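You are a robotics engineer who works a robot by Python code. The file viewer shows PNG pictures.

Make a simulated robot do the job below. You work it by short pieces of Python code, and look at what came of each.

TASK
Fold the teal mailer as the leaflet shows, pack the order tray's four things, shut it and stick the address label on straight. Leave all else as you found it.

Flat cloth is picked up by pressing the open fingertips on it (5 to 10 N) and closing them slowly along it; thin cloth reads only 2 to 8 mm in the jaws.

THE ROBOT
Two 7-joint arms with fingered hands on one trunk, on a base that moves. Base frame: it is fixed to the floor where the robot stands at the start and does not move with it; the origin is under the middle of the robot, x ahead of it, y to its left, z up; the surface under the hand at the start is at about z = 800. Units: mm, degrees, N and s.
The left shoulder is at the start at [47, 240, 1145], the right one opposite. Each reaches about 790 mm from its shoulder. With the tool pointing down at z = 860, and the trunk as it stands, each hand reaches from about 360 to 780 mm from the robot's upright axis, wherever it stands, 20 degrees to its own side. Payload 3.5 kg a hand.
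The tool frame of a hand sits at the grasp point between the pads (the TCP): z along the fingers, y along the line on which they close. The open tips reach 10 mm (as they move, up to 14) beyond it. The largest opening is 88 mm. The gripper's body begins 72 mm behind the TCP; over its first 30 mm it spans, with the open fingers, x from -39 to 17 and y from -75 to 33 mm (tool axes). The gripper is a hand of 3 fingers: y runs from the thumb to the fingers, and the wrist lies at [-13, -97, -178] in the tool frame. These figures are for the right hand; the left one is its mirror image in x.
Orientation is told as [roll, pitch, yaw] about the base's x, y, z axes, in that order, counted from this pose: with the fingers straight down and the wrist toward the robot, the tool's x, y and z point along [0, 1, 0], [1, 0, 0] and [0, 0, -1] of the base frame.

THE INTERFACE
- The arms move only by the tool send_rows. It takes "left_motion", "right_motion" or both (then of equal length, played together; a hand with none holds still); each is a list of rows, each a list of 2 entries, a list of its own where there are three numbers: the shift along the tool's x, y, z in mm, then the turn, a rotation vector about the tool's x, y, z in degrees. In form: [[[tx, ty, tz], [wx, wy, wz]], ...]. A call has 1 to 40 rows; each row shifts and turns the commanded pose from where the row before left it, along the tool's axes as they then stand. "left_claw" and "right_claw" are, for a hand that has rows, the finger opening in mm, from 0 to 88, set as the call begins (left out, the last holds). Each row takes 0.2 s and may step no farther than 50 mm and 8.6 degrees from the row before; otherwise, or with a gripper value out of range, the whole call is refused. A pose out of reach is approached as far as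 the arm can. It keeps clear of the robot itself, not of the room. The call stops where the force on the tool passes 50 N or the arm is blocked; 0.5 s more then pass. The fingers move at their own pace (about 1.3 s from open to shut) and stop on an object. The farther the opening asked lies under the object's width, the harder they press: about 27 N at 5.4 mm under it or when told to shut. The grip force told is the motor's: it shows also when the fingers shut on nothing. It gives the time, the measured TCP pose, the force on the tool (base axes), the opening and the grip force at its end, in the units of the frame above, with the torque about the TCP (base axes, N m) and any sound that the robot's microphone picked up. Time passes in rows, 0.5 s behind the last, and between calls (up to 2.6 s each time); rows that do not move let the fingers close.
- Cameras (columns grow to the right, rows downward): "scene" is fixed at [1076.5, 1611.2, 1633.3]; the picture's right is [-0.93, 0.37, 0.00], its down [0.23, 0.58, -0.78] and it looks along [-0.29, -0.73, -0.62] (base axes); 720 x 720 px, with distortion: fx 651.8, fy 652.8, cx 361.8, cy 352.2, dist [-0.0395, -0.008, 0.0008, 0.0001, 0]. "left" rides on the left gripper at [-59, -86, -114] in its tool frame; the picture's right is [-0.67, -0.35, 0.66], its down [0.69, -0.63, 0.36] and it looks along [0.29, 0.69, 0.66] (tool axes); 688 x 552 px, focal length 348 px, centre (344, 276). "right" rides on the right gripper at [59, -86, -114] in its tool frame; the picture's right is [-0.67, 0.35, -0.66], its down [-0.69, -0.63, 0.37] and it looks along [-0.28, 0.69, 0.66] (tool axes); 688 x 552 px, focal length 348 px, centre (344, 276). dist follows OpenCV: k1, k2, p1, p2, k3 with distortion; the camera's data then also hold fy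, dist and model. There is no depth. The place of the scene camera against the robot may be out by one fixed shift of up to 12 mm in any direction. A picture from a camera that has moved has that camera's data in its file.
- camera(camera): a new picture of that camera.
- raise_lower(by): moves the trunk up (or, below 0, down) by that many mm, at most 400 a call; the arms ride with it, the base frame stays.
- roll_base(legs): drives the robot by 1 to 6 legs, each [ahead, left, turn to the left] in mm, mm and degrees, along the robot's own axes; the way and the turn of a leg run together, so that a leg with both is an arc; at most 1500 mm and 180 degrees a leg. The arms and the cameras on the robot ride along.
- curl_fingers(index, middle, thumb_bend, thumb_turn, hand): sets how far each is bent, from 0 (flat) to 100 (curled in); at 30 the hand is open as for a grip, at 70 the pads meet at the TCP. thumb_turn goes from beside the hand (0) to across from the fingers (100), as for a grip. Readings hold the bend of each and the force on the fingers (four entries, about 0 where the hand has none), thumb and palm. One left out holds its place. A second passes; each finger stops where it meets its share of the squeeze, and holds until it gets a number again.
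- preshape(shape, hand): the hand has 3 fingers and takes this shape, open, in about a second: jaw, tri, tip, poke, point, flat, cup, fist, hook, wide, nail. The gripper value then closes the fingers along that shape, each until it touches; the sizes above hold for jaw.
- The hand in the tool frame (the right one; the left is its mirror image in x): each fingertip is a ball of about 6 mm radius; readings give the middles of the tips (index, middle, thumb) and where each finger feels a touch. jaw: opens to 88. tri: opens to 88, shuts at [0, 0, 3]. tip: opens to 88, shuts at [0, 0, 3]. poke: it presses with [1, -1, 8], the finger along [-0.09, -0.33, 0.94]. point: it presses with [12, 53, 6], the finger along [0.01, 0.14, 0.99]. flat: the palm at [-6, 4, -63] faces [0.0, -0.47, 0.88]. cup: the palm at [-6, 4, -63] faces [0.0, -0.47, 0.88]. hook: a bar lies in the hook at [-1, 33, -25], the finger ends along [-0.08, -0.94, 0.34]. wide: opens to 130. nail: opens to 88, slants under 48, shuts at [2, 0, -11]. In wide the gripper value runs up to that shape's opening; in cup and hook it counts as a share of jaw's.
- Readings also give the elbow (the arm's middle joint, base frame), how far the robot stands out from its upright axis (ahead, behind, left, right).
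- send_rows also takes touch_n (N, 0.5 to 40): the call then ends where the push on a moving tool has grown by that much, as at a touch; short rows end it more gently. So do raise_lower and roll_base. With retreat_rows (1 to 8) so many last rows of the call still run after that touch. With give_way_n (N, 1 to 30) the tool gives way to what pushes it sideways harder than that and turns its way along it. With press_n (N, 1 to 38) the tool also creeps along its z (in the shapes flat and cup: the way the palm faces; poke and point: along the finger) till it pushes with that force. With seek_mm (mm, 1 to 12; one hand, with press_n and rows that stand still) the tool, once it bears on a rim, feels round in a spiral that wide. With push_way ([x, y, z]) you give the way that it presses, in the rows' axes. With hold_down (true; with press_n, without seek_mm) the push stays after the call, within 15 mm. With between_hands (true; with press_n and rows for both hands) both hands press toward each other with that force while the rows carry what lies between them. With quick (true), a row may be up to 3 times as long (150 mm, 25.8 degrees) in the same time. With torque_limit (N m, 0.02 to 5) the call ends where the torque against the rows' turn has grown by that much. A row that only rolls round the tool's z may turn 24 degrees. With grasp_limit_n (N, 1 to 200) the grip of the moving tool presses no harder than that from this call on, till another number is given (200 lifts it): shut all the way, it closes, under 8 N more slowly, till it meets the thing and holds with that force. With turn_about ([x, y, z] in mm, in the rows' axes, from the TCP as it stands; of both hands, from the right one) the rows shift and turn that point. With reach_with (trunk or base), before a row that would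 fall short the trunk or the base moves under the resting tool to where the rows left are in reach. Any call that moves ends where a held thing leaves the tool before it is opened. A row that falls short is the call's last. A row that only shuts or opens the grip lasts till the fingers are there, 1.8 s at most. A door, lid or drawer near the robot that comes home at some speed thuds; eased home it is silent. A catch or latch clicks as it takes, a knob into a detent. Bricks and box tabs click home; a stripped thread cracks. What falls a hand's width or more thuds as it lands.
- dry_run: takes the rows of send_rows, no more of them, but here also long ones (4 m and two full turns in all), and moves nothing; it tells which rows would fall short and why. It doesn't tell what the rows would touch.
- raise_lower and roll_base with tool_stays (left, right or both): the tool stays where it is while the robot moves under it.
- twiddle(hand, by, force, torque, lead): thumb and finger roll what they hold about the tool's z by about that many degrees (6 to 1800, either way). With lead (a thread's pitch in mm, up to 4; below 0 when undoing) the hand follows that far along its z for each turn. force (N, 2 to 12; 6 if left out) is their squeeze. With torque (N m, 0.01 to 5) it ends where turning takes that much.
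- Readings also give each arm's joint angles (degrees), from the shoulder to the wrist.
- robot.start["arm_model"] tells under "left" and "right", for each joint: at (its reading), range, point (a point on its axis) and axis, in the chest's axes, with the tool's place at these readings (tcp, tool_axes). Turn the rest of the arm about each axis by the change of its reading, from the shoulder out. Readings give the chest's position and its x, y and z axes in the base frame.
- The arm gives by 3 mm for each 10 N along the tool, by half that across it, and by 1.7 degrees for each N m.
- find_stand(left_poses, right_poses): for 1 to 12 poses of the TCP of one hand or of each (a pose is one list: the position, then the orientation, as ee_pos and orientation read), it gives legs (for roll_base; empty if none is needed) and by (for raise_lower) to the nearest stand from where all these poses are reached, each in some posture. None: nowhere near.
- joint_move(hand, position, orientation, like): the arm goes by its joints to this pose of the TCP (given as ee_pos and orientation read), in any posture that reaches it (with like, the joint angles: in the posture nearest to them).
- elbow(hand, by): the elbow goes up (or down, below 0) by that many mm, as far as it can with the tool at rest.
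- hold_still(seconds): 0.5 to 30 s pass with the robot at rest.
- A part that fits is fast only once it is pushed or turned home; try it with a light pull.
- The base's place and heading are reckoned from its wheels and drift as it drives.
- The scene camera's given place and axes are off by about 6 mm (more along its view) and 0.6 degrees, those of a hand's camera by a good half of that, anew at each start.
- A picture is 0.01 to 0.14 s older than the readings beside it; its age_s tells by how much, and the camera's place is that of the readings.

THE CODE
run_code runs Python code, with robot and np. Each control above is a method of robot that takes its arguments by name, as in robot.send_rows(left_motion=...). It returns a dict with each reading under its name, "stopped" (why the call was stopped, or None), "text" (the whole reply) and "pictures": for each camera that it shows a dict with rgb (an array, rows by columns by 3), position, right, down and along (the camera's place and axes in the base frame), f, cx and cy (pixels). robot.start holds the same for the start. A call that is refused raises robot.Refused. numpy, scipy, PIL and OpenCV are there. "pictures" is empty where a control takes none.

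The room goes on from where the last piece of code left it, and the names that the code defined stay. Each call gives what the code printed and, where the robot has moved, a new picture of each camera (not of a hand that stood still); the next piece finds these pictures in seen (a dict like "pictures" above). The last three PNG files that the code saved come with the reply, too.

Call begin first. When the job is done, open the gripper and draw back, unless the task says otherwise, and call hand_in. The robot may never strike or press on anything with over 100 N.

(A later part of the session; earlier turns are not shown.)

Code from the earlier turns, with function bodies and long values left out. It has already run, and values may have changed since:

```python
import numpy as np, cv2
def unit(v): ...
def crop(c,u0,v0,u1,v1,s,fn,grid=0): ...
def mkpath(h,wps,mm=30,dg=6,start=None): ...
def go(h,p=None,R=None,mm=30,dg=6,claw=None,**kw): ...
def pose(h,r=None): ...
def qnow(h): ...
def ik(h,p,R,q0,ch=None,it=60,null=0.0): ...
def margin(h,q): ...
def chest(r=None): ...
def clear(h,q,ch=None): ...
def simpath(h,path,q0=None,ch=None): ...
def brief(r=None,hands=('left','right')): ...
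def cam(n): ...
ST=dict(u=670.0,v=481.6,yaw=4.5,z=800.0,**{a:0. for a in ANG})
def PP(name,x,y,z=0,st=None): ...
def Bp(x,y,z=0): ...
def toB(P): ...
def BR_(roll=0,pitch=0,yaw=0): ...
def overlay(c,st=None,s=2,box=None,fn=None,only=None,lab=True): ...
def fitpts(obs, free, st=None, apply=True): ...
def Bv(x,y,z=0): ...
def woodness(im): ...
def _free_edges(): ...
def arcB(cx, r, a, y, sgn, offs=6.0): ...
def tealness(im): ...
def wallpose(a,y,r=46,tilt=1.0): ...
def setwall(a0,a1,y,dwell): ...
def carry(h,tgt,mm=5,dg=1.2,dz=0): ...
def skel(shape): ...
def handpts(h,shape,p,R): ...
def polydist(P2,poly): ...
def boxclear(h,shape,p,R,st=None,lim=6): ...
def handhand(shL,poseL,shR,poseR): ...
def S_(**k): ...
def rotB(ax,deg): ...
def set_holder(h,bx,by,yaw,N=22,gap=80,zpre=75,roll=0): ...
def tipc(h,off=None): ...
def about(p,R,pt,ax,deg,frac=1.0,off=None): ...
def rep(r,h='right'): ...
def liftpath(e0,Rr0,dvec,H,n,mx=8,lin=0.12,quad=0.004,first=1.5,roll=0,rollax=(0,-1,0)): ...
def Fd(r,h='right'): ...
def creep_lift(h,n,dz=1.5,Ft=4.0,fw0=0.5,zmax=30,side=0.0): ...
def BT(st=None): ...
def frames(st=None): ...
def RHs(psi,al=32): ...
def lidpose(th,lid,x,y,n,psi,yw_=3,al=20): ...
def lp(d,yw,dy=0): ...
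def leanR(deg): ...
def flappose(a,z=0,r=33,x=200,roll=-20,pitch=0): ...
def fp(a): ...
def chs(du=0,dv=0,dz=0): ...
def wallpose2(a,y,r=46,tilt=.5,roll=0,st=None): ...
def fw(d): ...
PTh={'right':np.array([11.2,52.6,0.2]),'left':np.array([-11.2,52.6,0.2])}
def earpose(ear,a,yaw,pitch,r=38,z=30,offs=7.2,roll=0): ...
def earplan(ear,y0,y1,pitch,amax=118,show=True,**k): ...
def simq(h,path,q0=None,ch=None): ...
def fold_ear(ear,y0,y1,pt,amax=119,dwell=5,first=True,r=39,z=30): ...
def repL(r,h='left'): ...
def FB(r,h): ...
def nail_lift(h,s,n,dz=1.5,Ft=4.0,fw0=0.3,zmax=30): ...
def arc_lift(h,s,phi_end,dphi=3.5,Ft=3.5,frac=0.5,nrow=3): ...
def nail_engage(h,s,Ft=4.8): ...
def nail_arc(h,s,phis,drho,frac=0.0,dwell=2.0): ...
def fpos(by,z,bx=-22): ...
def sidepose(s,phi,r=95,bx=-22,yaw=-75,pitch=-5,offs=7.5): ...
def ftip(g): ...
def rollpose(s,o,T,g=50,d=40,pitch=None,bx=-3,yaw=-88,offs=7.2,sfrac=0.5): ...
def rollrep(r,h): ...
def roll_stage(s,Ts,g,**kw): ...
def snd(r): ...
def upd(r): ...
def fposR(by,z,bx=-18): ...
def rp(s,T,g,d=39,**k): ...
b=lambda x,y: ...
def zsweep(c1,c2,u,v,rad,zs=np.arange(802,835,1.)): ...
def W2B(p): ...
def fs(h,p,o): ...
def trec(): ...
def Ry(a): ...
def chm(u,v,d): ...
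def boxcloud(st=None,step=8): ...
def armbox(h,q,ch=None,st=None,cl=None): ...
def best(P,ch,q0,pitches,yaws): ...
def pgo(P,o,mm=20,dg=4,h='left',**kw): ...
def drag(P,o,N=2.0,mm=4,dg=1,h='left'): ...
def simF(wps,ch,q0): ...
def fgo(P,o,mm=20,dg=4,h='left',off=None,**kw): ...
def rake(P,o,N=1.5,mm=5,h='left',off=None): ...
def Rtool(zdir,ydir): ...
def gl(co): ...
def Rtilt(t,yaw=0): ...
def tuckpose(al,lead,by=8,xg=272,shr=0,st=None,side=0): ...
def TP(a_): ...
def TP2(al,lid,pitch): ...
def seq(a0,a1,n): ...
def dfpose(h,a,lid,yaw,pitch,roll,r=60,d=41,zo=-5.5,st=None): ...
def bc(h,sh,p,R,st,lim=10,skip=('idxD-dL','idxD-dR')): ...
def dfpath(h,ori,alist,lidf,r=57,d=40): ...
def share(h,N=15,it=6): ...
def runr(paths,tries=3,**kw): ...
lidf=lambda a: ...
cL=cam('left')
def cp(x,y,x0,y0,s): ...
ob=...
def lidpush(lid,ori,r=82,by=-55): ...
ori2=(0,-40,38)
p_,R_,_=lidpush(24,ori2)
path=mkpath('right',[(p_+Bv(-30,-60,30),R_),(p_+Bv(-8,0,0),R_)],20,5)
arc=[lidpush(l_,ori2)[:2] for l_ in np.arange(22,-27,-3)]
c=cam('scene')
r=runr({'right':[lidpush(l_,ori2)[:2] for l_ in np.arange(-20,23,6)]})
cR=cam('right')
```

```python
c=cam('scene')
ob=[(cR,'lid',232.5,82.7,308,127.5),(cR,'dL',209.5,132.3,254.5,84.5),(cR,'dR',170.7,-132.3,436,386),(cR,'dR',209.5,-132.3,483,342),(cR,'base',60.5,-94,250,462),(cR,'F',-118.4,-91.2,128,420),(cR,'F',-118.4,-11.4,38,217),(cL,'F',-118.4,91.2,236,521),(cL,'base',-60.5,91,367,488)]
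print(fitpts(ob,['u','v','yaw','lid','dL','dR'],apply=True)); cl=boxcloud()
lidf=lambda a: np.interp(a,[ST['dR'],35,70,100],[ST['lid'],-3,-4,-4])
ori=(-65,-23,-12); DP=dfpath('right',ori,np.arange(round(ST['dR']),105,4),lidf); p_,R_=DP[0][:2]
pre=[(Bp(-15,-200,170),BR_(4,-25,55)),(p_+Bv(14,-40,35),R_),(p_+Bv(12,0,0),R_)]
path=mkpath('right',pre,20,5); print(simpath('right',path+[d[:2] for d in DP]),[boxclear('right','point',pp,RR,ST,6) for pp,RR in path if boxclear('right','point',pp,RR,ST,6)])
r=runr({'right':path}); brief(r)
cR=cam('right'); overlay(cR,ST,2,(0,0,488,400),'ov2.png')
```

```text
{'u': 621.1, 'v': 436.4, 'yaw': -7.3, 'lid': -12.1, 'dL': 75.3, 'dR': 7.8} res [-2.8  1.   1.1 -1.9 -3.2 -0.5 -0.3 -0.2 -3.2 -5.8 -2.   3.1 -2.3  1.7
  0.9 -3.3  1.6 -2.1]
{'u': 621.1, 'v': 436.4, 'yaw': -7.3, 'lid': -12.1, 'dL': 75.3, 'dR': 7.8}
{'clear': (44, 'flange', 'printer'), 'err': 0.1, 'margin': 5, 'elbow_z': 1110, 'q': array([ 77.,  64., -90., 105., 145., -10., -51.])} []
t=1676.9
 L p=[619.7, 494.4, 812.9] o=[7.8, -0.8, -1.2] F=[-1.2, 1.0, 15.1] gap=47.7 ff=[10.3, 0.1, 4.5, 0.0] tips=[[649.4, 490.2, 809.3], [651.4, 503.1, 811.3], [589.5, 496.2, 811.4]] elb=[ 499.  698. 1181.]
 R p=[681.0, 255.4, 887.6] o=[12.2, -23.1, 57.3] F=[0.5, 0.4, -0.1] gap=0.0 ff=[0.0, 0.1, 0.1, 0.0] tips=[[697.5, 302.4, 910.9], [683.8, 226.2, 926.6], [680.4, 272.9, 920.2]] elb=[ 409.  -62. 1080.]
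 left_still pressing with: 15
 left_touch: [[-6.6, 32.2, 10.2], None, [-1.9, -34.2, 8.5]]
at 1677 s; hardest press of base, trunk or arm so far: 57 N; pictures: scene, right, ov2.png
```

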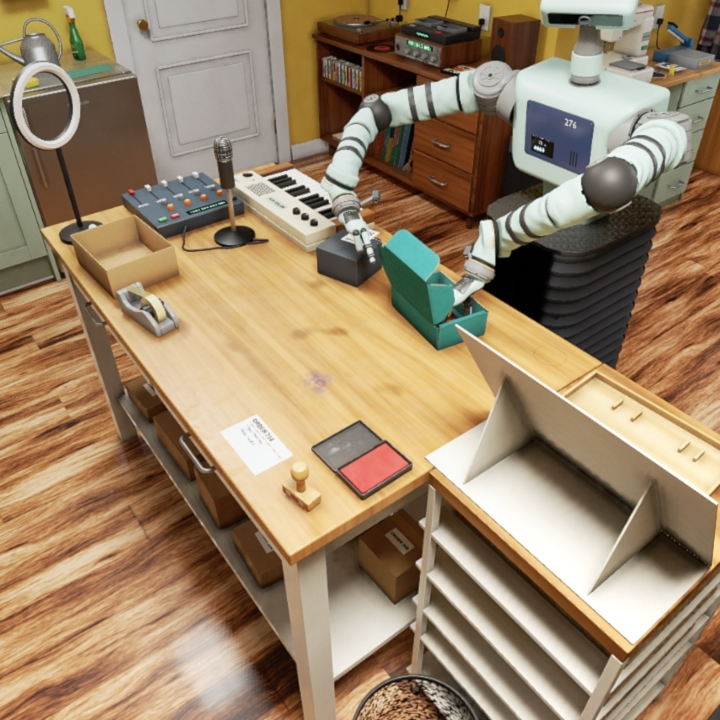

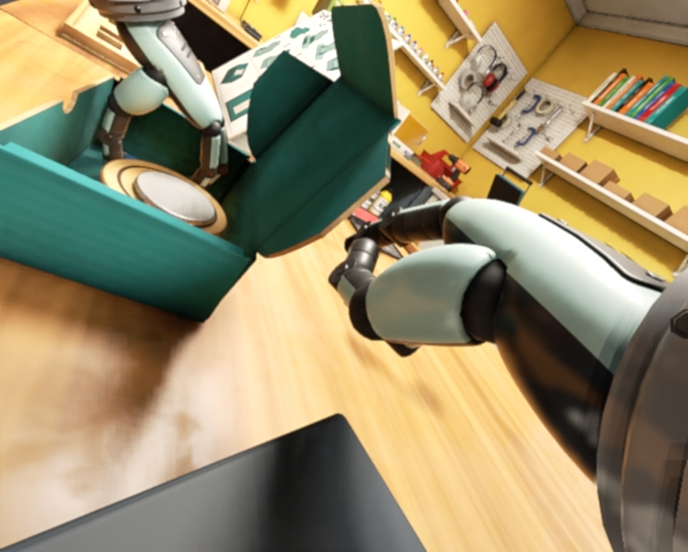

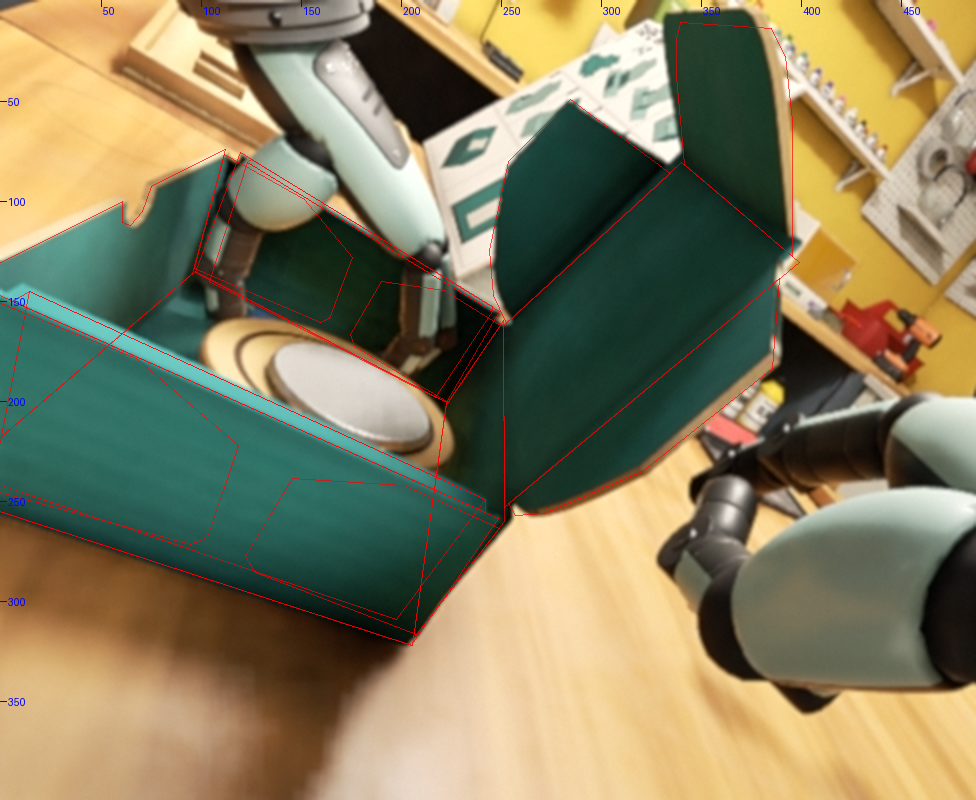

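```python
PL=[d[:2] for d in DP]
r=runr({'right':mkpath('right',[PL[0]],4,2)+PL[1:12]},touch_n=6); brief(r,('right',))
cR=cam('right'); overlay(cR,DP[11][2],2,(0,0,488,400),'ov2.png'); crop(cR,250,200,390,340,6,'c1.png')
```

```text
t=1680.1
 R p=[631.1, 273.9, 896.4] o=[12.3, -23.1, 57.6] F=[1.9, -2.4, -0.4] gap=80.5 ff=[2.6, 0.0, 0.0, 0.1] tips=[[646.5, 319.3, 919.2], [634.2, 244.7, 935.3], [630.5, 291.4, 929.1]] elb=[ 397.  -78. 1099.]
 left_still pressing with: 15
 left_touch: [[-6.2, 32.1, 9.6], None, [-2.5, -34.6, 8.8]]
 right_touch: [[14.8, 54.5, 2.6], None, None]
at 1680 s; hardest press of base, trunk or arm so far: 57 N; pictures: scene, right, ov2.png, c1.png
```

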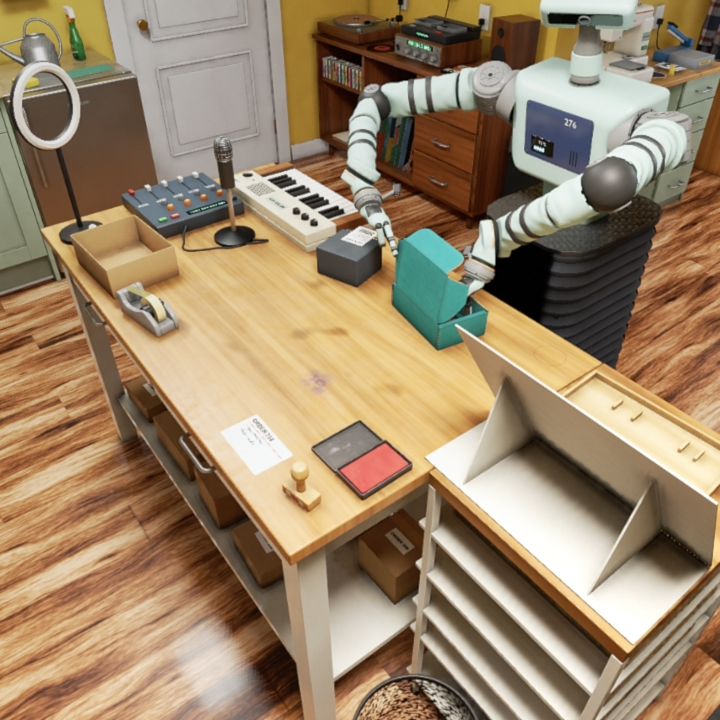

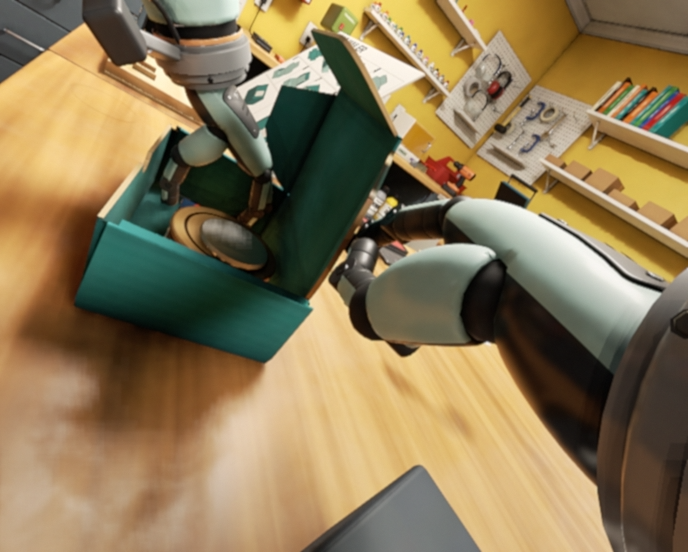

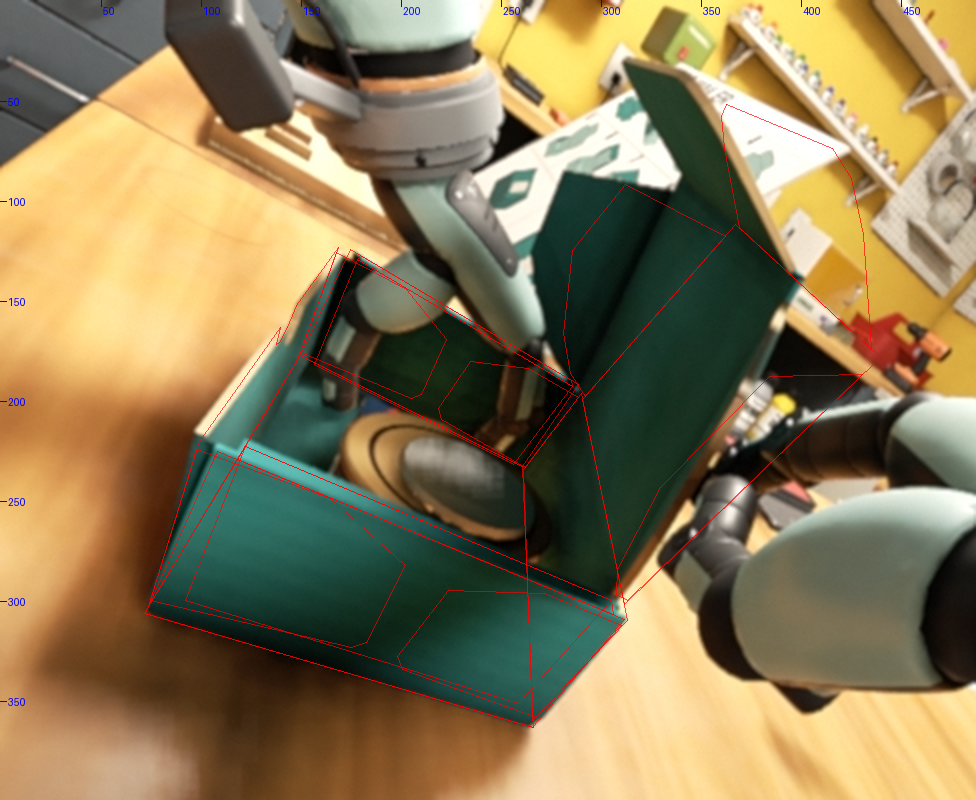

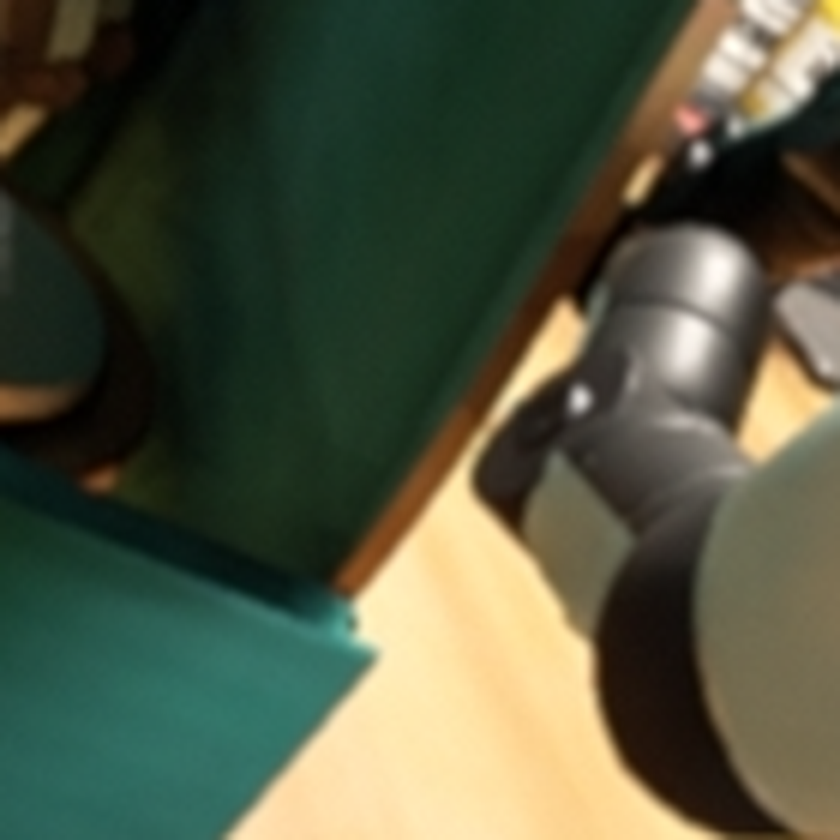

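```python
p_,R_=pose('right')
r=runr({'right':mkpath('right',[(p_+Bv(20,-35,0),R_),(p_+Bv(15,-70,25),R_),(p_+Bv(-45,-75,40),R_)],10,5)})
r=go('right',Bp(-40,-190,130),BR_(0,-30,35),mm=15)
cR=cam('right'); c=cam('scene'); overlay(cR,S_(lid=0,dR=15),2,(0,0,588,450),'ov2.png')
```

```text
t=1686.1 STOP stopped in row 5 (left hand): the held thing left the tool; the commanded pose is now the measu
 L p=[621.6, 492.2, 812.1] o=[7.9, -0.2, -1.1] F=[3.0, 2.0, 18.4] gap=48.6 ff=[7.1, 0.0, 11.3, 0.1] tips=[[652.0, 488.5, 808.8], [653.3, 500.9, 810.2], [591.3, 494.7, 808.5]] elb=[ 500.  700. 1180.]
 R p=[567.7, 227.5, 932.3] o=[6.0, -25.9, 43.6] F=[0.5, -0.0, -0.3] gap=80.5 ff=[0.0, 0.0, 0.0, 0.0] tips=[[593.0, 267.6, 956.2], [558.2, 200.2, 971.6], [568.8, 245.8, 964.5]] elb=[ 368.  -92. 1242.]
 left_still pressing with: 15
 left_touch: [[-7.4, 32.9, 9.6], None, [-2.0, -32.8, 10.4]]
Traceback (most recent call last):
  File "code274", line 3, in <module>
    r=go('right',Bp(-40,-190,130),BR_(0,-30,35),mm=15)
Abort: stopped in row 5 (left hand): the held thing left the tool; the commanded pose is now the measured one
at 1686 s; hardest press of base, trunk or arm so far: 57 N; pictures: scene, right
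```

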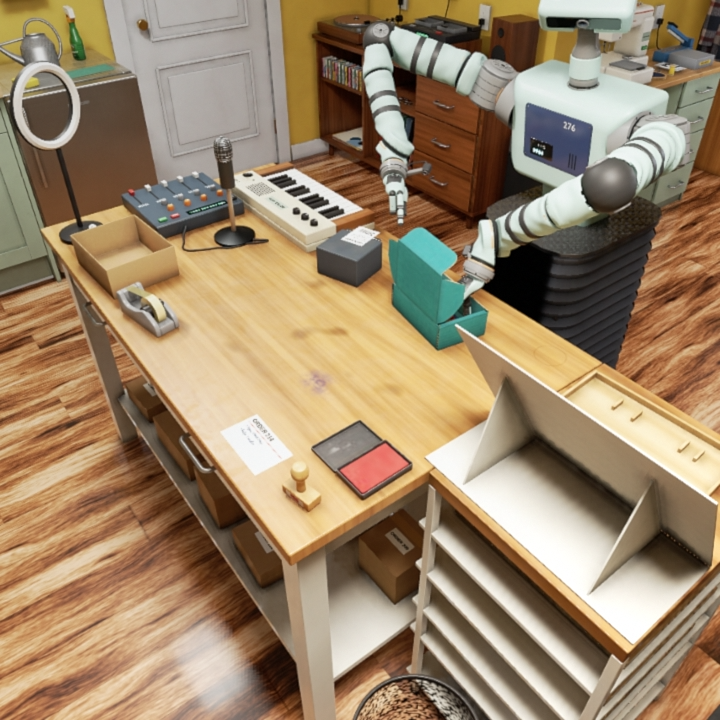

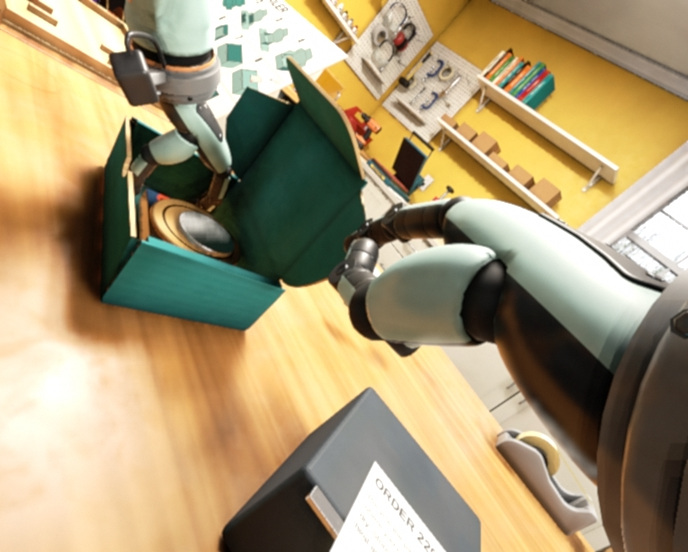

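```python
cR=cam('right'); c=cam('scene')
ob=[(cR,'base',-60.5,-94,102,301),(cR,'base',60.5,-94,247,330),(cR,'F',-118.4,-91.2,133,235),(cR,'F',-118.4,91.2,127,119),(cR,'dL',209.5,132.3,249,87.5),(cR,'lid',232.5,-82.7,364,182),(cR,'dR',170.7,-132.3,332,277),(cR,'tuck',284.5,59,289,57)]
print(fitpts(ob,['u','v','yaw','lid','dL','dR','tuck'],apply=True)); cl=boxcloud()
overlay(cR,ST,3,(80,30,420,350),'ov2.png'); overlay(c,ST,5,(370,210,510,360),'ov.png')
def edgepush(a,lid,yaw=14,pitch=-42,s=15,r=70,st=None):
    st=dict(st or ST); st['dR']=a; st['lid']=lid; R=BR_(0,pitch,yaw); f=R@unit(np.array([0.01,0.14,0.99]))
    n=unit(np.cross(f,[0,0,1.]))
    E=PP('dR',117.5+r,-132.3,0.5,st); tip1=E+n*6.3+f*s
    tip2=PP('dR',117.5+r-s*0.62,-(82.7+49.6-s*0.78),-5.8,st)
    w=np.clip((a-(90-yaw-12))/12,0,1); tip=tip1*(1-w)+tip2*w
    return tip-R@PTh['right'],R,st
q=qnow('right')
for a_ in (10,25,45,60,70,80,90,104):
    p_,R_,st_=edgepush(a_,-4); q,e1,e2=ik('right',p_,R_,q,chest(),it=100)
    print(a_,toB(p_+R_@PTh['right']).round(),boxclear('right','point',p_,R_,st_,8),handhand('jaw50',pose('left'),'point',(p_,R_)),round(e1,1),round(margin('right',q)),clear('right',q,chest()),armbox('right',q,chest(),st_))
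```

```text
{'u': 621.8, 'v': 438.6, 'yaw': -7.9, 'lid': 7.7, 'dL': 51.2, 'dR': 9.2, 'tuck': 55.0} res [-1.2 -1.3 -1.3 -0.8  1.7  1.6  1.4 -3.6 -0.1  0.6 -0.9  2.4 -0.6  1.4
 -0.1 -0.3]
{'u': 621.8, 'v': 438.6, 'yaw': -7.9, 'lid': 7.7, 'dL': 51.2, 'dR': 9.2, 'tuck': 55.0}
10 [  76. -135.  118.] idxM-dR:-1o idxD-dR:-0o cam/cam:53 0.0 22 (55, 'flange', 'printer') (61, 'cam')
25 [  63. -131.  119.] idxM-dR:-1o idxD-dR:-0o cam/cam:53 0.0 20 (66, 'flange', 'printer') (69, 'cam')
45 [  50. -121.  121.] idxM-dR:-1o idxD-dR:-1o cam/cam:51 0.0 19 (82, 'flange', 'printer') (76, 'palm')
60 [  42. -110.  122.] idxM-dR:-1o idxD-dR:-1o cam/cam:48 0.0 19 (91, 'cam', 'table') (75, 'palm')
70 [  38. -102.  122.] idxM-dR:-2o idxD-dR:-1o cam/cam:44 0.0 19 (90, 'cam', 'table') (70, 'palm')
80 [ 35. -95. 122.] idxD-dR:-1o idxM-dR:-0o cam/cam:42 0.1 20 (90, 'cam', 'table') (67, 'palm')
90 [ 33. -88. 122.] idxD-dR:-1o idxM-dR:2o cam/cam:40 0.1 20 (90, 'cam', 'table') (65, 'palm')
104 [ 33. -79. 122.] idxD-dR:-1o idxM-dR:5o cam/cam:35 0.2 21 (91, 'cam', 'table') (62, 'palm')
at 1686 s; hardest press of base, trunk or arm so far: 57 N; pictures: ov2.png, ov.png
```

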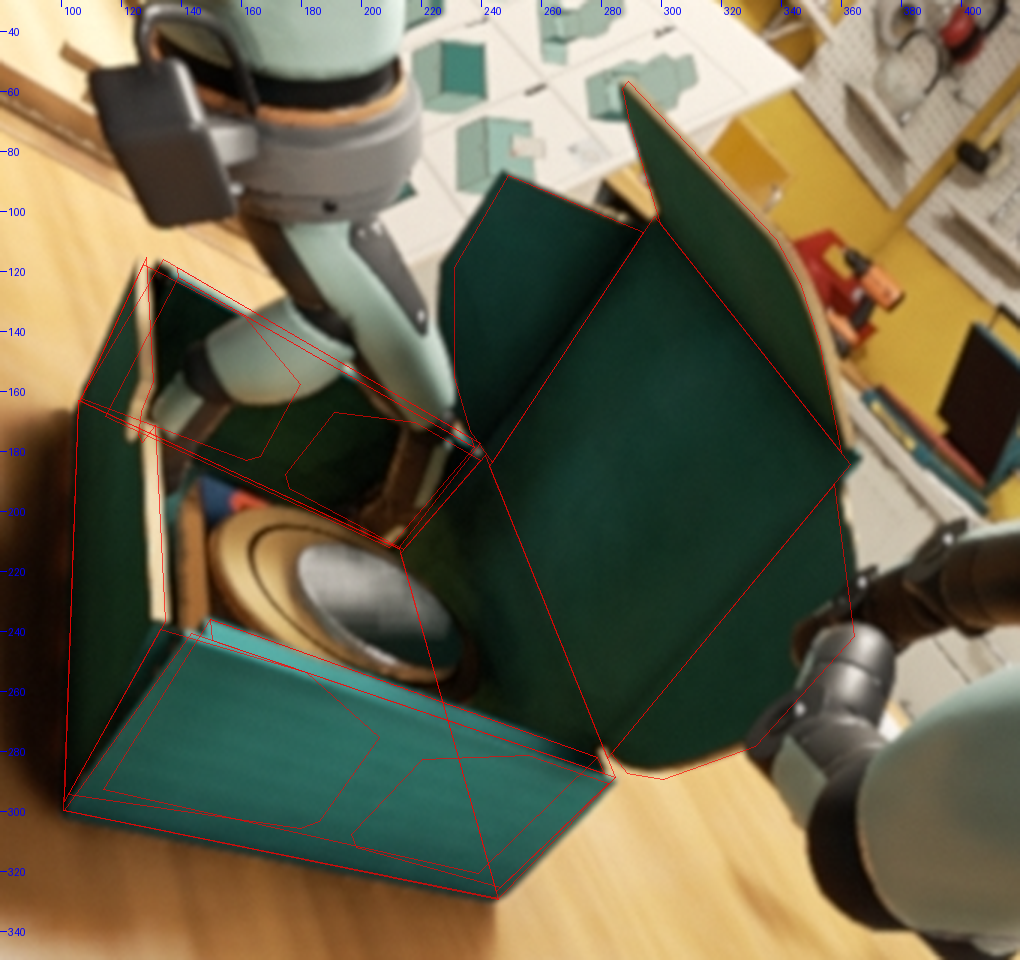

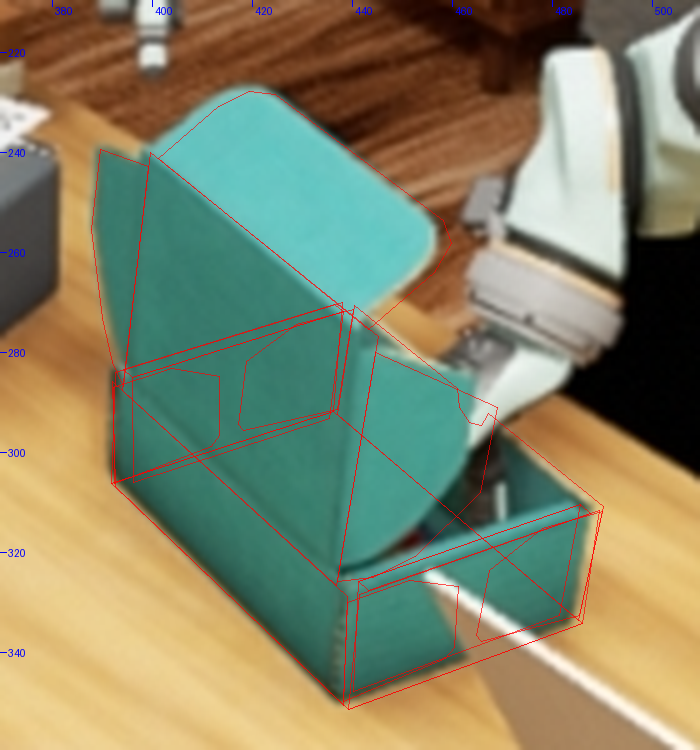

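```python
ST.update(dL=75,lid=7,v=438); cl=boxcloud()
p_,R_,_=lidpush(20,ori2)
r=runr({'right':mkpath('right',[(p_+Bv(-30,-60,30),R_),(p_+Bv(-8,0,0),R_)],20,5)})
arc=[lidpush(l_,ori2)[:2] for l_ in np.arange(18,-22,-3)]
r=runr({'right':arc+[arc[-1]]*8},touch_n=8); brief(r,('right',))
r=runr({'right':[lidpush(l_,ori2)[:2] for l_ in np.arange(-15,23,6)]})
p_,R_,_=edgepush(9,-8)
path=mkpath('right',[(Bp(-25,-170,100),R_),(p_+Bv(0,-16,0),R_)],15,5)
print([boxclear('right','point',pp,RR,S_(lid=-6),6) for pp,RR in path if boxclear('right','point',pp,RR,S_(lid=-6),6)],simpath('right',path))
r=runr({'right':path}); brief(r)
cR=cam('right'); c=cam('scene'); overlay(cR,S_(lid=-8),2,(0,0,588,450),'ov2.png'); overlay(c,S_(lid=-8),5,(350,190,510,360),'ov.png')
```

```text
t=1694.0
 R p=[672.2, 339.0, 902.1] o=[0.0, -40.0, 30.2] F=[-1.3, -0.1, 0.2] gap=80.5 ff=[1.7, 0.0, 0.0, 0.0] tips=[[700.6, 370.0, 934.9], [646.0, 314.2, 934.8], [670.0, 354.9, 935.5]] elb=[ 485.   25. 1172.]
 left_mean force: [0.41, 0.32, 15.24]
 left_still pressing with: 15
 left_touch: [[-8.3, 33.2, 9.5], None, [-3.3, -35.0, 10.2]]
 right_mean force: [-1.66, -0.08, 0.35]
 right_touch: [[8.1, 57.7, 4.5], None, None]
[] {'clear': (41, 'flange', 'printer'), 'err': 0.0, 'margin': 7, 'elbow_z': 1126, 'q': array([  88.,   49., -117.,  124.,  128.,  108.,  -87.])}
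t=1699.1
 L p=[621.2, 492.5, 813.2] o=[7.8, -0.6, -1.2] F=[0.6, 0.2, 14.2] gap=51.5 ff=[10.3, 0.0, 4.1, 0.0] tips=[[652.3, 487.2, 808.6], [652.9, 501.2, 811.5], [589.3, 493.2, 809.1]] elb=[ 502.  705. 1178.]
 R p=[643.7, 260.1, 880.8] o=[0.0, -42.0, 6.3] F=[1.0, -0.2, -0.1] gap=80.5 ff=[0.0, 0.1, 0.1, 0.1] tips=[[681.0, 276.1, 915.4], [608.5, 248.0, 912.3], [646.9, 275.5, 914.4]] elb=[ 475.    7. 1135.]
 left_still pressing with: 15
 left_touch: [[-7.7, 33.3, 10.1], None, [-2.8, -35.2, 9.3]]
at 1699 s; hardest press of base, trunk or arm so far: 57 N; pictures: scene, right, left, ov2.png, ov.png
```

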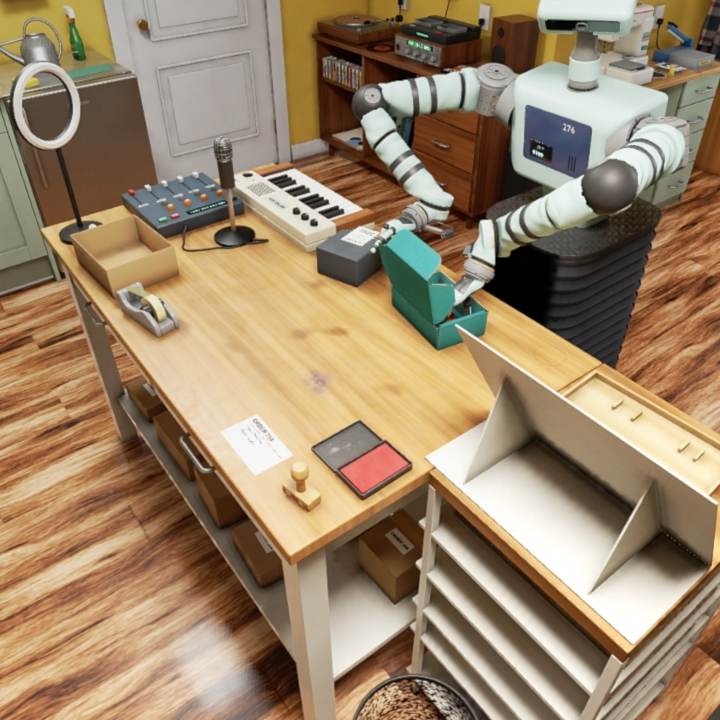

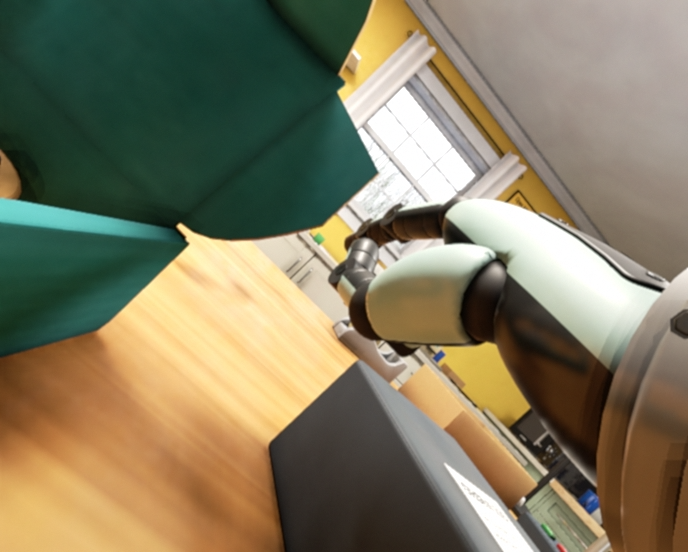

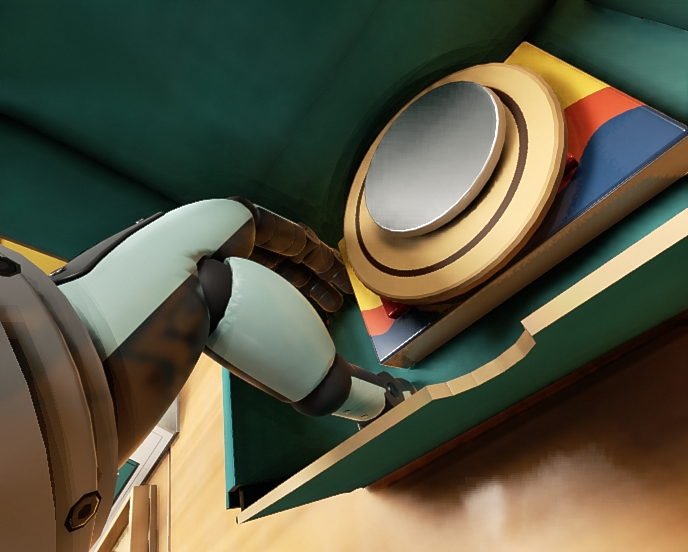

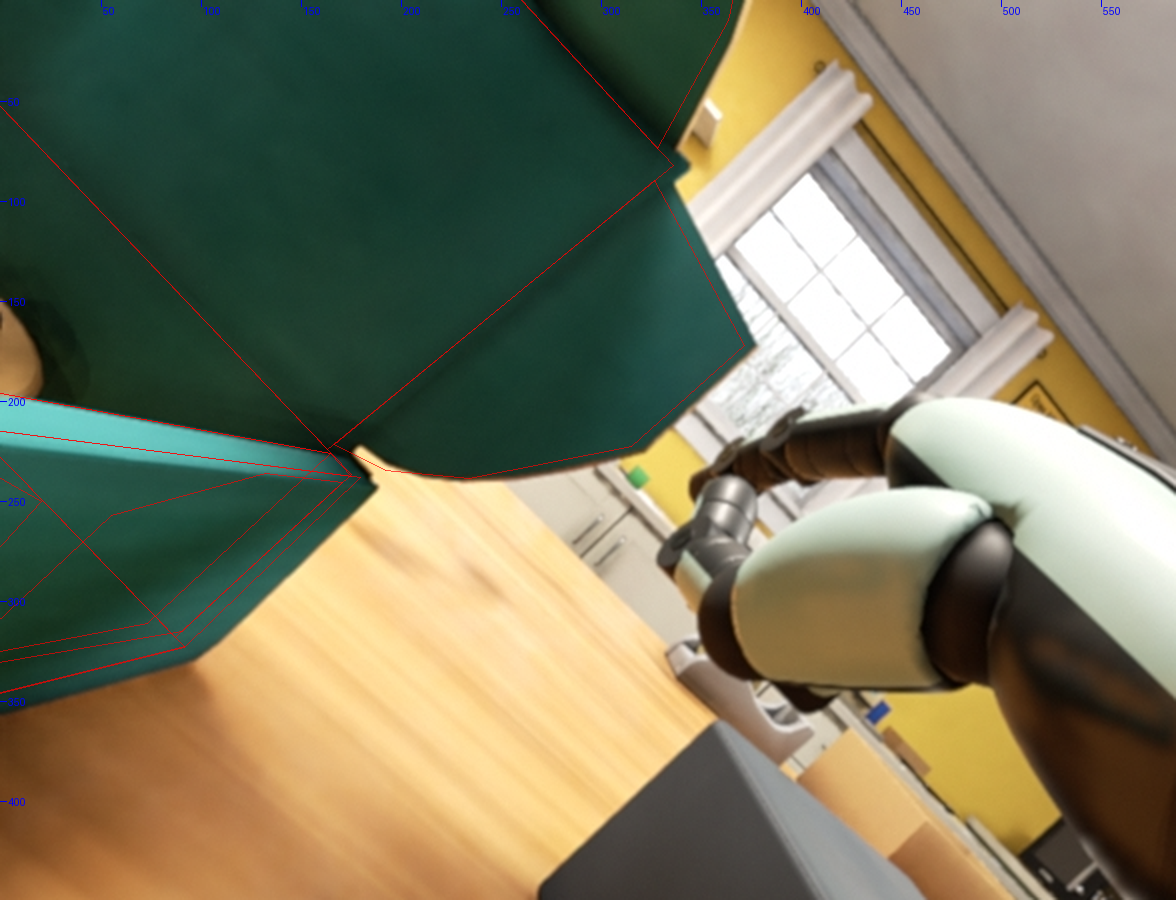

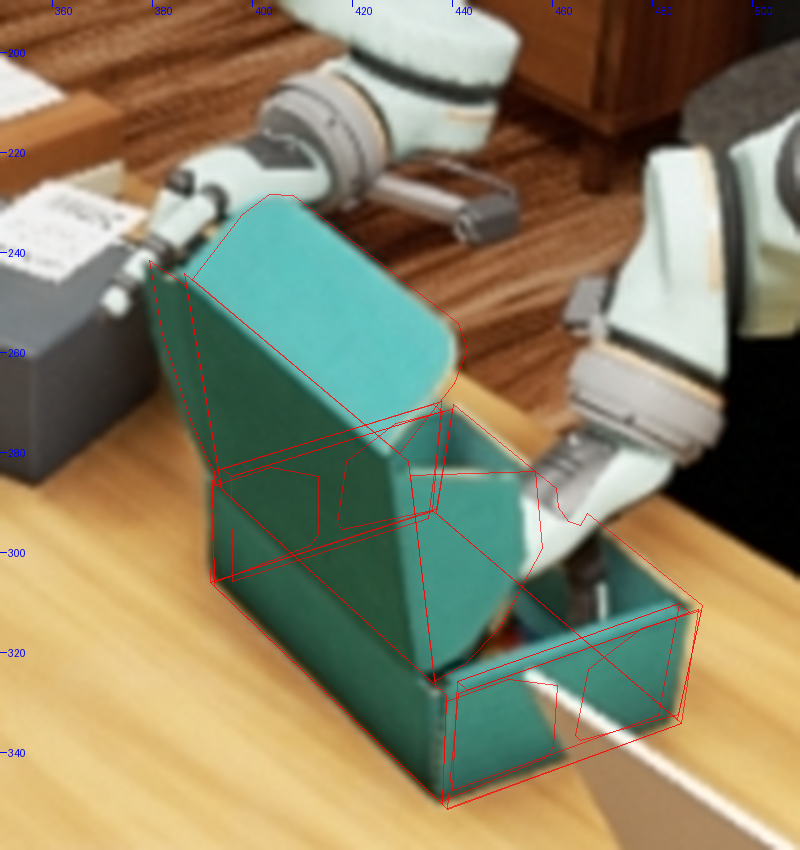

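```python
import inspect
ST['lid']=-10
print(ST)
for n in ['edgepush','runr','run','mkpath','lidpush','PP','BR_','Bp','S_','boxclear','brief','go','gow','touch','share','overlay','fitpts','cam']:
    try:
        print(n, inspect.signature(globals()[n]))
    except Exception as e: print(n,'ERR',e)
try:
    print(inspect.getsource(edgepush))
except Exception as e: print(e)
for c in ['scene','left','right']:
    cam(c)
overlay('right',ST,fn='a.png')
overlay('left',ST,fn='b.png')
```

```text
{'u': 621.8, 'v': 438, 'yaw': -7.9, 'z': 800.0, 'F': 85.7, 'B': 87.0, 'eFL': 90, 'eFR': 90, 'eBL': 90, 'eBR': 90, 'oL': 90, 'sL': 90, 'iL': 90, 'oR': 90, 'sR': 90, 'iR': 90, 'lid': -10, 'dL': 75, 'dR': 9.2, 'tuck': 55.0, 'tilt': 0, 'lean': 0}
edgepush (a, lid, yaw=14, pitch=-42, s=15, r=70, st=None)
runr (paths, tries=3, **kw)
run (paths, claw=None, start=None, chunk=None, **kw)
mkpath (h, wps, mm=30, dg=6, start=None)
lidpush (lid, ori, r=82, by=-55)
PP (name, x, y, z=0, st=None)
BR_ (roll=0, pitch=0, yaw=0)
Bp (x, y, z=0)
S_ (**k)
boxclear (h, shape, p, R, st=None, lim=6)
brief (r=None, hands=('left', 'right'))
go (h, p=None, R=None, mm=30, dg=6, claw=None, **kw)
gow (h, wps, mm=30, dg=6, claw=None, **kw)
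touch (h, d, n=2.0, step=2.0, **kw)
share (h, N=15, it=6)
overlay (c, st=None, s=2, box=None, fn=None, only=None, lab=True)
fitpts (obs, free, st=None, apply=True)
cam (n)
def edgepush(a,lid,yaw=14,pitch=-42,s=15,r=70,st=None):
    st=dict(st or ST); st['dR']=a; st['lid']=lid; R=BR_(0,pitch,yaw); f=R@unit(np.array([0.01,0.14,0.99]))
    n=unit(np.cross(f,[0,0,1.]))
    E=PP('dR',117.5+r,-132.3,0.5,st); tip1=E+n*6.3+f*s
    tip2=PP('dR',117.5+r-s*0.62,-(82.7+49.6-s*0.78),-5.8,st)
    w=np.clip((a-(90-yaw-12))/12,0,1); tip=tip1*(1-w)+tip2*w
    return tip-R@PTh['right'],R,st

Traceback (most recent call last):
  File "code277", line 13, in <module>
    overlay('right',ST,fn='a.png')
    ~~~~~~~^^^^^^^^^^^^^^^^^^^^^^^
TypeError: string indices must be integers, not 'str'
at 1699 s; hardest press of base, trunk or arm so far: 57 N; pictures: none, as the robot has not moved
```

```python
cs={c:cam(c) for c in ['scene','left','right']}
print(type(cs['right']), cs['right'].keys() if hasattr(cs['right'],'keys') else None)
overlay(cs['right'],ST,fn='a.png')
overlay(cs['left'],ST,fn='b.png')
crop(cs['scene'],250,200,550,450,3,'c.png')
brief()
```

```text
<class 'dict'> dict_keys(['position', 'right', 'down', 'along', 'f', 'cx', 'cy', 'age_s', 'rgb', 'tool', 'hand'])
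t=1699.1
 L p=[621.2, 492.5, 813.2] o=[7.8, -0.6, -1.2] F=[0.6, 0.2, 14.2] gap=51.5 ff=[10.3, 0.0, 4.1, 0.0] tips=[[652.3, 487.2, 808.6], [652.9, 501.2, 811.5], [589.3, 493.2, 809.1]] elb=[ 502.  705. 1178.]
 R p=[643.7, 260.1, 880.8] o=[0.0, -42.0, 6.3] F=[1.0, -0.2, -0.1] gap=80.5 ff=[0.0, 0.1, 0.1, 0.1] tips=[[681.0, 276.1, 915.4], [608.5, 248.0, 912.3], [646.9, 275.5, 914.4]] elb=[ 475.    7. 1135.]
 left_still pressing with: 15
 left_touch: [[-7.7, 33.3, 10.1], None, [-2.8, -35.2, 9.3]]
at 1699 s; hardest press of base, trunk or arm so far: 57 N; pictures: a.png, b.png, c.png
```

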